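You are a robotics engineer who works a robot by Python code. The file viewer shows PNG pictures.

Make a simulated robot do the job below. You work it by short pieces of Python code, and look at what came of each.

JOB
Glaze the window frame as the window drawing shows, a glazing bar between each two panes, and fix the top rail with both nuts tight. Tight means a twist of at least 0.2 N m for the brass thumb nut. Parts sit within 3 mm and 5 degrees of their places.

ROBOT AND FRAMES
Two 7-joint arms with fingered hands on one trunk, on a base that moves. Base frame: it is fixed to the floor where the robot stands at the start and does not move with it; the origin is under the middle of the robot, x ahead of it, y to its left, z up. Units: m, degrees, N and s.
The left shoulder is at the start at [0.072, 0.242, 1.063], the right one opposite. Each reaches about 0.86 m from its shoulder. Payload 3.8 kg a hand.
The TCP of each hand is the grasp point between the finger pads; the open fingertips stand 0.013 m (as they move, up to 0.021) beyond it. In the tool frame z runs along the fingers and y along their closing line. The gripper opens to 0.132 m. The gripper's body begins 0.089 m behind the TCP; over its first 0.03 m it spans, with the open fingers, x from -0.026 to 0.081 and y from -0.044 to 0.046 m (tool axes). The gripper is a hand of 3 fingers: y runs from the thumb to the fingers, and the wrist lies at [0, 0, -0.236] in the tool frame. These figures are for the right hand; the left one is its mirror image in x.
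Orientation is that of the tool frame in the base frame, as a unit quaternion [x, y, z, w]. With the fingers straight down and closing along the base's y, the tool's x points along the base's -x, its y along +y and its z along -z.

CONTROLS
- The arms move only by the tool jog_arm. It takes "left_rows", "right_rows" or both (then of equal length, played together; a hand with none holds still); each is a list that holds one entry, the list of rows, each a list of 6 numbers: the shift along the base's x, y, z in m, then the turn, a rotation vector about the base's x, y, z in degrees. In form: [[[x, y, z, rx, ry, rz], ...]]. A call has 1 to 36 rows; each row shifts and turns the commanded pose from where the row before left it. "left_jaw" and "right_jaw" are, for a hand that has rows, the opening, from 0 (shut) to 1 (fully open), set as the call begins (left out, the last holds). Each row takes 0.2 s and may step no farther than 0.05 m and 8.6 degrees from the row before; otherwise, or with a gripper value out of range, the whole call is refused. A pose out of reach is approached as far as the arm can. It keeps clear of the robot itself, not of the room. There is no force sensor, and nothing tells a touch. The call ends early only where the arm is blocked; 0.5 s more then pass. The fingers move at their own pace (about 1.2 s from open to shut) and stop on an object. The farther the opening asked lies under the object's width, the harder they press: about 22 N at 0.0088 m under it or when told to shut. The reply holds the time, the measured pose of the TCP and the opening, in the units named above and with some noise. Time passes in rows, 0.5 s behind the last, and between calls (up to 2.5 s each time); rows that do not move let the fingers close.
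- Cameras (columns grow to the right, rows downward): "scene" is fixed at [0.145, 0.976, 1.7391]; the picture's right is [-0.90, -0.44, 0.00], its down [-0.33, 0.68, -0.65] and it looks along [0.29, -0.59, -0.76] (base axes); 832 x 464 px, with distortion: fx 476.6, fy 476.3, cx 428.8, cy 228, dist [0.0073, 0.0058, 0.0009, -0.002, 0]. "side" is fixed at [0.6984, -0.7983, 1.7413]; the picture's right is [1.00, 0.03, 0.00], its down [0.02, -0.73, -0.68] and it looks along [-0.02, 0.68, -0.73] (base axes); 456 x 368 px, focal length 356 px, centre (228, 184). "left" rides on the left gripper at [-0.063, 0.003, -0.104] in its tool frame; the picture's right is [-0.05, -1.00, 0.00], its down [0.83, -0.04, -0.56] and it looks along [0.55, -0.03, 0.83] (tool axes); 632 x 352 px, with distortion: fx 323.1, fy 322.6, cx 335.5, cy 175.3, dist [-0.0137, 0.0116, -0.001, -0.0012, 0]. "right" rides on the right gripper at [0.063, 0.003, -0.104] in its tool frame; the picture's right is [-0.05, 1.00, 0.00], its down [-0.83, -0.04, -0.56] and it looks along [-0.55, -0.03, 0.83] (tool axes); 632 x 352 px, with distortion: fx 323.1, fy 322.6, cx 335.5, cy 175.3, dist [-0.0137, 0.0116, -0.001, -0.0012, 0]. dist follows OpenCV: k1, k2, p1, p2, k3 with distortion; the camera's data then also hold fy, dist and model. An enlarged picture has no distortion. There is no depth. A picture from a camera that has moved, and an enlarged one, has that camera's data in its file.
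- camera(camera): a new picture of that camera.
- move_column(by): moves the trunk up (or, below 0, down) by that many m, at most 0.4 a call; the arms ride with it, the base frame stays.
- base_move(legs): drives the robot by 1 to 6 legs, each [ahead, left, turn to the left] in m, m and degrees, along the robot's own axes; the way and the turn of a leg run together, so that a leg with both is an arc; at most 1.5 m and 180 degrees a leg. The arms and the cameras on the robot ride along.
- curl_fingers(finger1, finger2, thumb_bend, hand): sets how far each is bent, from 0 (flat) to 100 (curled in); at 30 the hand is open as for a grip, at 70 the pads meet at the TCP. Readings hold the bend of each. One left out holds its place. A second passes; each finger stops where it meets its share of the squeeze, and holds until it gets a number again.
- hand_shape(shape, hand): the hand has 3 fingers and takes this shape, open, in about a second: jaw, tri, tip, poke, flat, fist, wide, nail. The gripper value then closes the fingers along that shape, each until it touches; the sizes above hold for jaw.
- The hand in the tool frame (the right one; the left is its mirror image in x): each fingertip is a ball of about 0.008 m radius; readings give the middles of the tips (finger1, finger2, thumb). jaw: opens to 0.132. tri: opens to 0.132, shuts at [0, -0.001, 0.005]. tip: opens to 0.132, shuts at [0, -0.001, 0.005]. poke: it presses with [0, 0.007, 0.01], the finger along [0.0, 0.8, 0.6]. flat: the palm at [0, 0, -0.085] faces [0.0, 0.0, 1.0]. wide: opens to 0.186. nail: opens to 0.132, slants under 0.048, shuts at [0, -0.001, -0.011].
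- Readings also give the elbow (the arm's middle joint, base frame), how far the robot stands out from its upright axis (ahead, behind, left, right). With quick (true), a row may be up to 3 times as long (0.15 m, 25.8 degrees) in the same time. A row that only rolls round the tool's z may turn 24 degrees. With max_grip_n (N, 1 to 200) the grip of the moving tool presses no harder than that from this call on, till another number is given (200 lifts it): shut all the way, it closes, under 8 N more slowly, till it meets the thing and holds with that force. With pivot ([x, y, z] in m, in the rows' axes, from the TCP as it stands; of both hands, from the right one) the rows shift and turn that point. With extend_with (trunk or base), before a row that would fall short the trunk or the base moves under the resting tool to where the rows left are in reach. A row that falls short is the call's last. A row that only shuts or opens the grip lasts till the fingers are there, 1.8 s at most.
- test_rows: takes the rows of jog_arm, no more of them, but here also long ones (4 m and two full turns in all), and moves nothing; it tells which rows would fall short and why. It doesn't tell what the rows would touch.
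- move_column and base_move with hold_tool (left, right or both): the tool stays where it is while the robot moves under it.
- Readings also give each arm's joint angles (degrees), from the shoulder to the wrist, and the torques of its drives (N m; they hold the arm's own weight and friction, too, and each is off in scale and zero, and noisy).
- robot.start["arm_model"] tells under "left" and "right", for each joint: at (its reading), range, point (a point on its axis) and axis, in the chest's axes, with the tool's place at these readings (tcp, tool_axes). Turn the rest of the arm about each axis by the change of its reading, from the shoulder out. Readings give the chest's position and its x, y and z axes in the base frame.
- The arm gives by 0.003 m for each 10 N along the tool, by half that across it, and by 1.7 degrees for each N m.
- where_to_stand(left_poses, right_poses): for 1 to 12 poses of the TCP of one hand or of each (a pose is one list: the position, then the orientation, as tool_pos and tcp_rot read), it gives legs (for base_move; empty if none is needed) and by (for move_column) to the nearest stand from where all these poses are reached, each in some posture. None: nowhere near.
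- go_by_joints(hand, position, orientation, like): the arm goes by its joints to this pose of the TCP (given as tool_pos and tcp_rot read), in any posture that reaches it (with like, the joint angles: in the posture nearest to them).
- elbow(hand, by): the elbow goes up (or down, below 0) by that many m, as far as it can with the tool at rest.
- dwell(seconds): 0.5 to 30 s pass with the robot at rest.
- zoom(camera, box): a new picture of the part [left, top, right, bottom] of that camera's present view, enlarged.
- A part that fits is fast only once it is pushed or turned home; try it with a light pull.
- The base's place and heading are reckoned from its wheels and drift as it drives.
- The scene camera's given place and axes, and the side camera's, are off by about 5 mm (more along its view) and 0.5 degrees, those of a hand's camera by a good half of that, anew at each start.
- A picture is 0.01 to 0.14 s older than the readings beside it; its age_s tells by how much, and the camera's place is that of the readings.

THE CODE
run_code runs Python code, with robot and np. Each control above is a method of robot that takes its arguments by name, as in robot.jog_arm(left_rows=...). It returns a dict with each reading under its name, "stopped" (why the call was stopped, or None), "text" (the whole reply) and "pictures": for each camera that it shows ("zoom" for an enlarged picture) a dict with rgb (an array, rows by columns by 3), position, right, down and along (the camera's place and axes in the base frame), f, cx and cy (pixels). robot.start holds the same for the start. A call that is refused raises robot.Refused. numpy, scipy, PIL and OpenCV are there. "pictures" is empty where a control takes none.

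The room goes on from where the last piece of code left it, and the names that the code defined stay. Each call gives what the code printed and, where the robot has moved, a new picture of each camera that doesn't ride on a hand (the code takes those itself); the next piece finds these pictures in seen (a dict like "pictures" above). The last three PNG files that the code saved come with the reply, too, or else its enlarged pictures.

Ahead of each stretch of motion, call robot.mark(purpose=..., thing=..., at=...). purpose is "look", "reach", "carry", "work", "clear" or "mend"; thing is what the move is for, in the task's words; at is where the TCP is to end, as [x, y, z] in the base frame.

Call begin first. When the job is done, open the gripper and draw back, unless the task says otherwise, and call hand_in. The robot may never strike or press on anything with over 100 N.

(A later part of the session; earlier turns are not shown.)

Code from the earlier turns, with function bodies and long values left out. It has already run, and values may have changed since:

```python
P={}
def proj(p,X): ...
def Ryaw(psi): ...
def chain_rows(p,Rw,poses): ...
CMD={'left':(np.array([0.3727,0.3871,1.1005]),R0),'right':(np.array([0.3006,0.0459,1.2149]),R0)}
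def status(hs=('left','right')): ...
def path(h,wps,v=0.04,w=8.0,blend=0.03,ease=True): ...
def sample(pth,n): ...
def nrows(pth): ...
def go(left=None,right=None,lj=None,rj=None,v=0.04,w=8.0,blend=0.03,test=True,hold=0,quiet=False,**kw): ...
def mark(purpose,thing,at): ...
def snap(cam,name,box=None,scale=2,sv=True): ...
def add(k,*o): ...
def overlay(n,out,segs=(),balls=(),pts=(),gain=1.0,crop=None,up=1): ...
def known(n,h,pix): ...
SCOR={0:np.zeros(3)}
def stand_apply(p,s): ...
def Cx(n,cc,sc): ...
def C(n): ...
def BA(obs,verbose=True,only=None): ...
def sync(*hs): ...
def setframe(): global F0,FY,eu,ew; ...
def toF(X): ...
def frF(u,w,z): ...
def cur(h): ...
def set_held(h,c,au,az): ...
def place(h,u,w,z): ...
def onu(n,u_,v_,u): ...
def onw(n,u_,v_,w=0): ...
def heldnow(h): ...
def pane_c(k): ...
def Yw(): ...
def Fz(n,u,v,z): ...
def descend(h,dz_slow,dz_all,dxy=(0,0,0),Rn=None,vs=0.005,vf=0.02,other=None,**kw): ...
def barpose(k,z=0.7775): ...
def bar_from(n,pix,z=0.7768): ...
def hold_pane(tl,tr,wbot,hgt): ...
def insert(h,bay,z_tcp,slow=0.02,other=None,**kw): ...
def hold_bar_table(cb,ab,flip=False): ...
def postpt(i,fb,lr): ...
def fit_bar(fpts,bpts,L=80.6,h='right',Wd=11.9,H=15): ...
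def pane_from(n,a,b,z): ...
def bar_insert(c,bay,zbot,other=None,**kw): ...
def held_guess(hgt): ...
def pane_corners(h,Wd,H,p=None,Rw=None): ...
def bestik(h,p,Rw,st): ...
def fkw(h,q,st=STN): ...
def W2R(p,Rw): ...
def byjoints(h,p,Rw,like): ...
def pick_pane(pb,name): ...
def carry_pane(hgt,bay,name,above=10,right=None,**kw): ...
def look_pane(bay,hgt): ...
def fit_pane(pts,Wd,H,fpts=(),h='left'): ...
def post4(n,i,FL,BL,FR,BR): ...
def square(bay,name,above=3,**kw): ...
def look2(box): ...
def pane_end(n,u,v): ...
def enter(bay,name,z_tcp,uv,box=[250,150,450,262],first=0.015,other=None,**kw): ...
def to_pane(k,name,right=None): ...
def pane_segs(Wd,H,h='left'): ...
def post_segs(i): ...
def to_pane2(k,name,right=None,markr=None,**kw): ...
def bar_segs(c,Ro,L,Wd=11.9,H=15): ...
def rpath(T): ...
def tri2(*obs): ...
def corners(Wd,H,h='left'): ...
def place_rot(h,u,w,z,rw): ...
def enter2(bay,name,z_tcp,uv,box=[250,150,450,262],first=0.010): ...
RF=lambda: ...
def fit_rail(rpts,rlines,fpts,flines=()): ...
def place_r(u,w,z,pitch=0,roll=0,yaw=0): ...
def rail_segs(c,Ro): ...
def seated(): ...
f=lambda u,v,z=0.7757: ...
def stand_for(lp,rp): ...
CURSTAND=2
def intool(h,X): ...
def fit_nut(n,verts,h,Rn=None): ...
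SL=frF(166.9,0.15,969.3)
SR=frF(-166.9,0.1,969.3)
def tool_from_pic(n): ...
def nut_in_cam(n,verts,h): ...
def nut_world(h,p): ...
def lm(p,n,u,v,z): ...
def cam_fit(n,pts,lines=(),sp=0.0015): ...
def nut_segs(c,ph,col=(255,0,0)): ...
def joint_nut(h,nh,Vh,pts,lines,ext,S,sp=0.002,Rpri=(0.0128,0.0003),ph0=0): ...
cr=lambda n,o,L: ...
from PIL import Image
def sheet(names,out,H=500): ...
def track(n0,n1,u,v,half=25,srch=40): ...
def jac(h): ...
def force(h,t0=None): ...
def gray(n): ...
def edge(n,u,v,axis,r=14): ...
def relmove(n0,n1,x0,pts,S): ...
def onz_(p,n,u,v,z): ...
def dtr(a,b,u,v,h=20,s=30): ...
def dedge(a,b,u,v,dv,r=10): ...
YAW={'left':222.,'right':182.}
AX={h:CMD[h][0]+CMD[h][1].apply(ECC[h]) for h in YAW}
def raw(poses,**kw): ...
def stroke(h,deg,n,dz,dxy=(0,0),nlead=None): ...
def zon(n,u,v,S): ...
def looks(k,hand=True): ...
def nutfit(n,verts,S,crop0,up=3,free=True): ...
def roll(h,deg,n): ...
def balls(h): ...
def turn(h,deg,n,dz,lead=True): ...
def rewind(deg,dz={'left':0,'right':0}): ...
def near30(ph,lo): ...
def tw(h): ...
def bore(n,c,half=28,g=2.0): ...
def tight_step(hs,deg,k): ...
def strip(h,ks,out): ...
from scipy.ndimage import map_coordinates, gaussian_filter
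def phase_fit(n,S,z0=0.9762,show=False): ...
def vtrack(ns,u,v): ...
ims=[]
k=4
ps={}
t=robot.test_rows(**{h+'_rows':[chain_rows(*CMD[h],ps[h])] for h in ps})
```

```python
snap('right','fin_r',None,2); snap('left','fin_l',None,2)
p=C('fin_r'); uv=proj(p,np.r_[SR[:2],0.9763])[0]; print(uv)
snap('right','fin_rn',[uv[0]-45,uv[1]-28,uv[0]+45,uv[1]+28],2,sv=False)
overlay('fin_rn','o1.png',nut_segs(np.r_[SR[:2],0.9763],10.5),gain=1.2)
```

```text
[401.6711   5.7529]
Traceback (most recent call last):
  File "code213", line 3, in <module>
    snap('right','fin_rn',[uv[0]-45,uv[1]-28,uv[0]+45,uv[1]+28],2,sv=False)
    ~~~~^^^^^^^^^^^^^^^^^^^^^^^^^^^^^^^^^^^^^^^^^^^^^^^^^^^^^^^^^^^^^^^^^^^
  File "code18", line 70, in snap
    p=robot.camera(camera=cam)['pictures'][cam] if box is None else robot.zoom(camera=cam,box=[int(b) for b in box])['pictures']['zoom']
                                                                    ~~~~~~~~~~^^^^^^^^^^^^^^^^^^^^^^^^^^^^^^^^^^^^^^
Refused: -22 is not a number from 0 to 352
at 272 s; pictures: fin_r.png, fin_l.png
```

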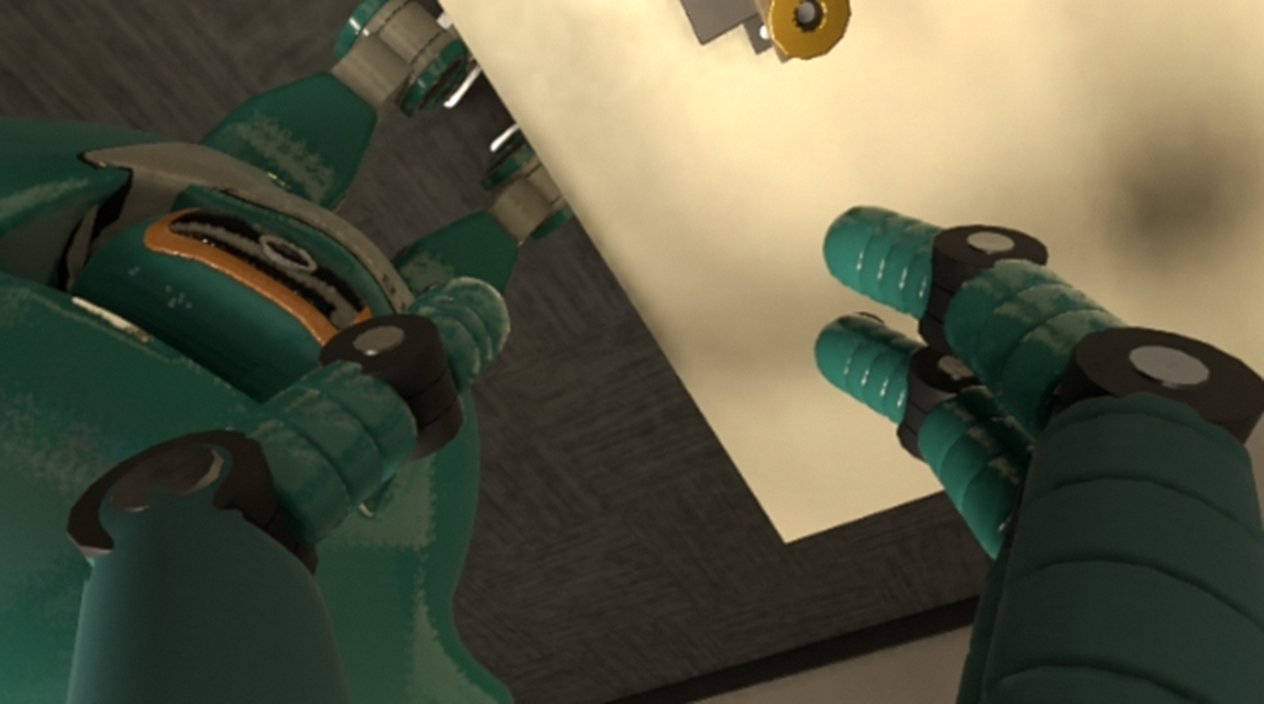

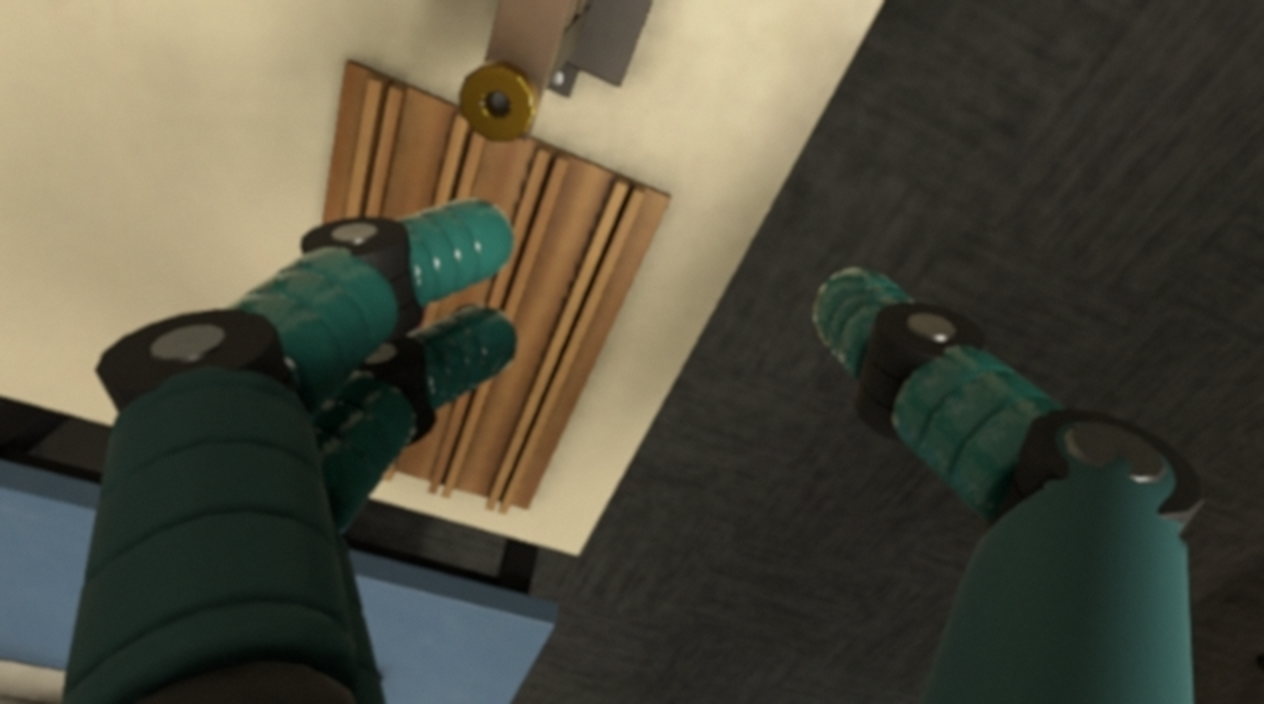

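```python
snap('right','fin_rn',[360,0,450,50],2,sv=False)
overlay('fin_rn','o1.png',nut_segs(np.r_[SR[:2],0.9763],10.5)[:12],gain=1.2)
ims=[np.array(Image.fromarray(P[n]['rgb']).crop((300,180,400,280)).resize((500,500),Image.BICUBIC)) for n in('t_sr2','t_sr3','t_sr4')]
Image.fromarray(np.hstack(ims)).save('ph.png')
```

```text
at 272 s; pictures: o1.png, ph.png
```

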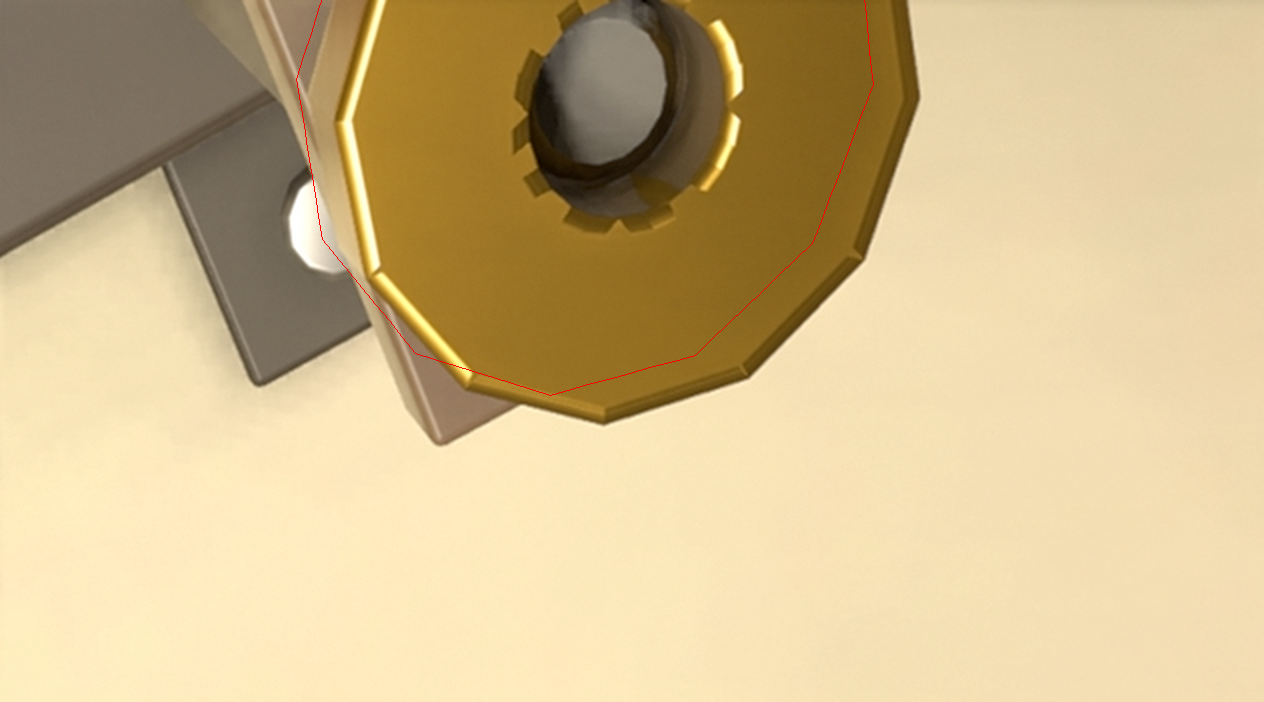

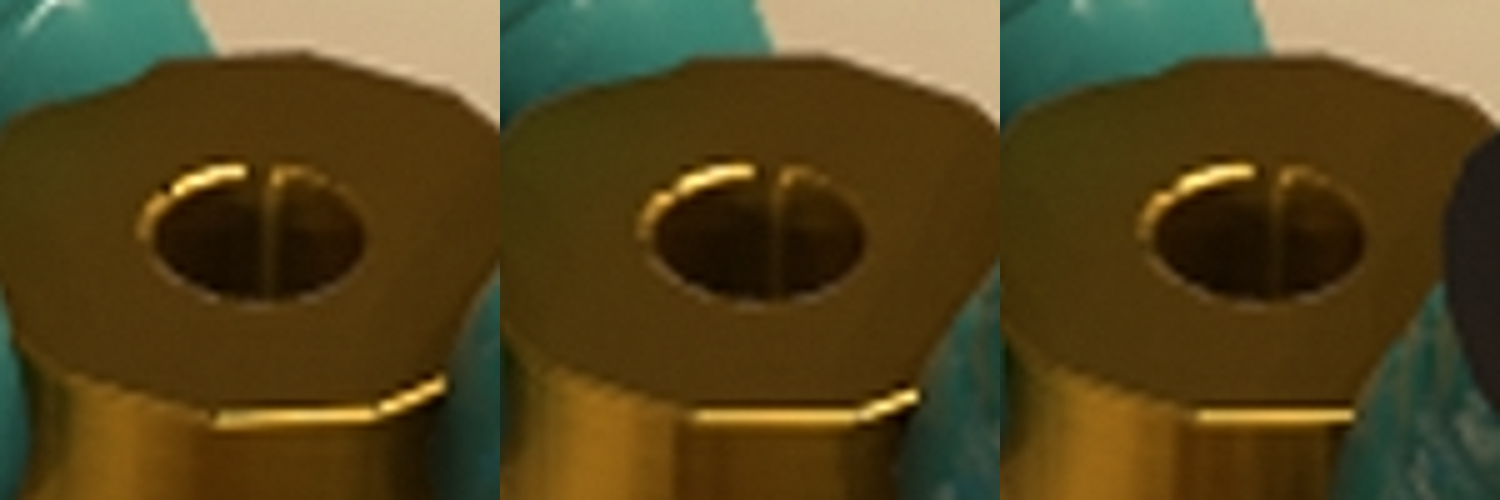

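Request:
hand_in()

```text
Handed in.
```

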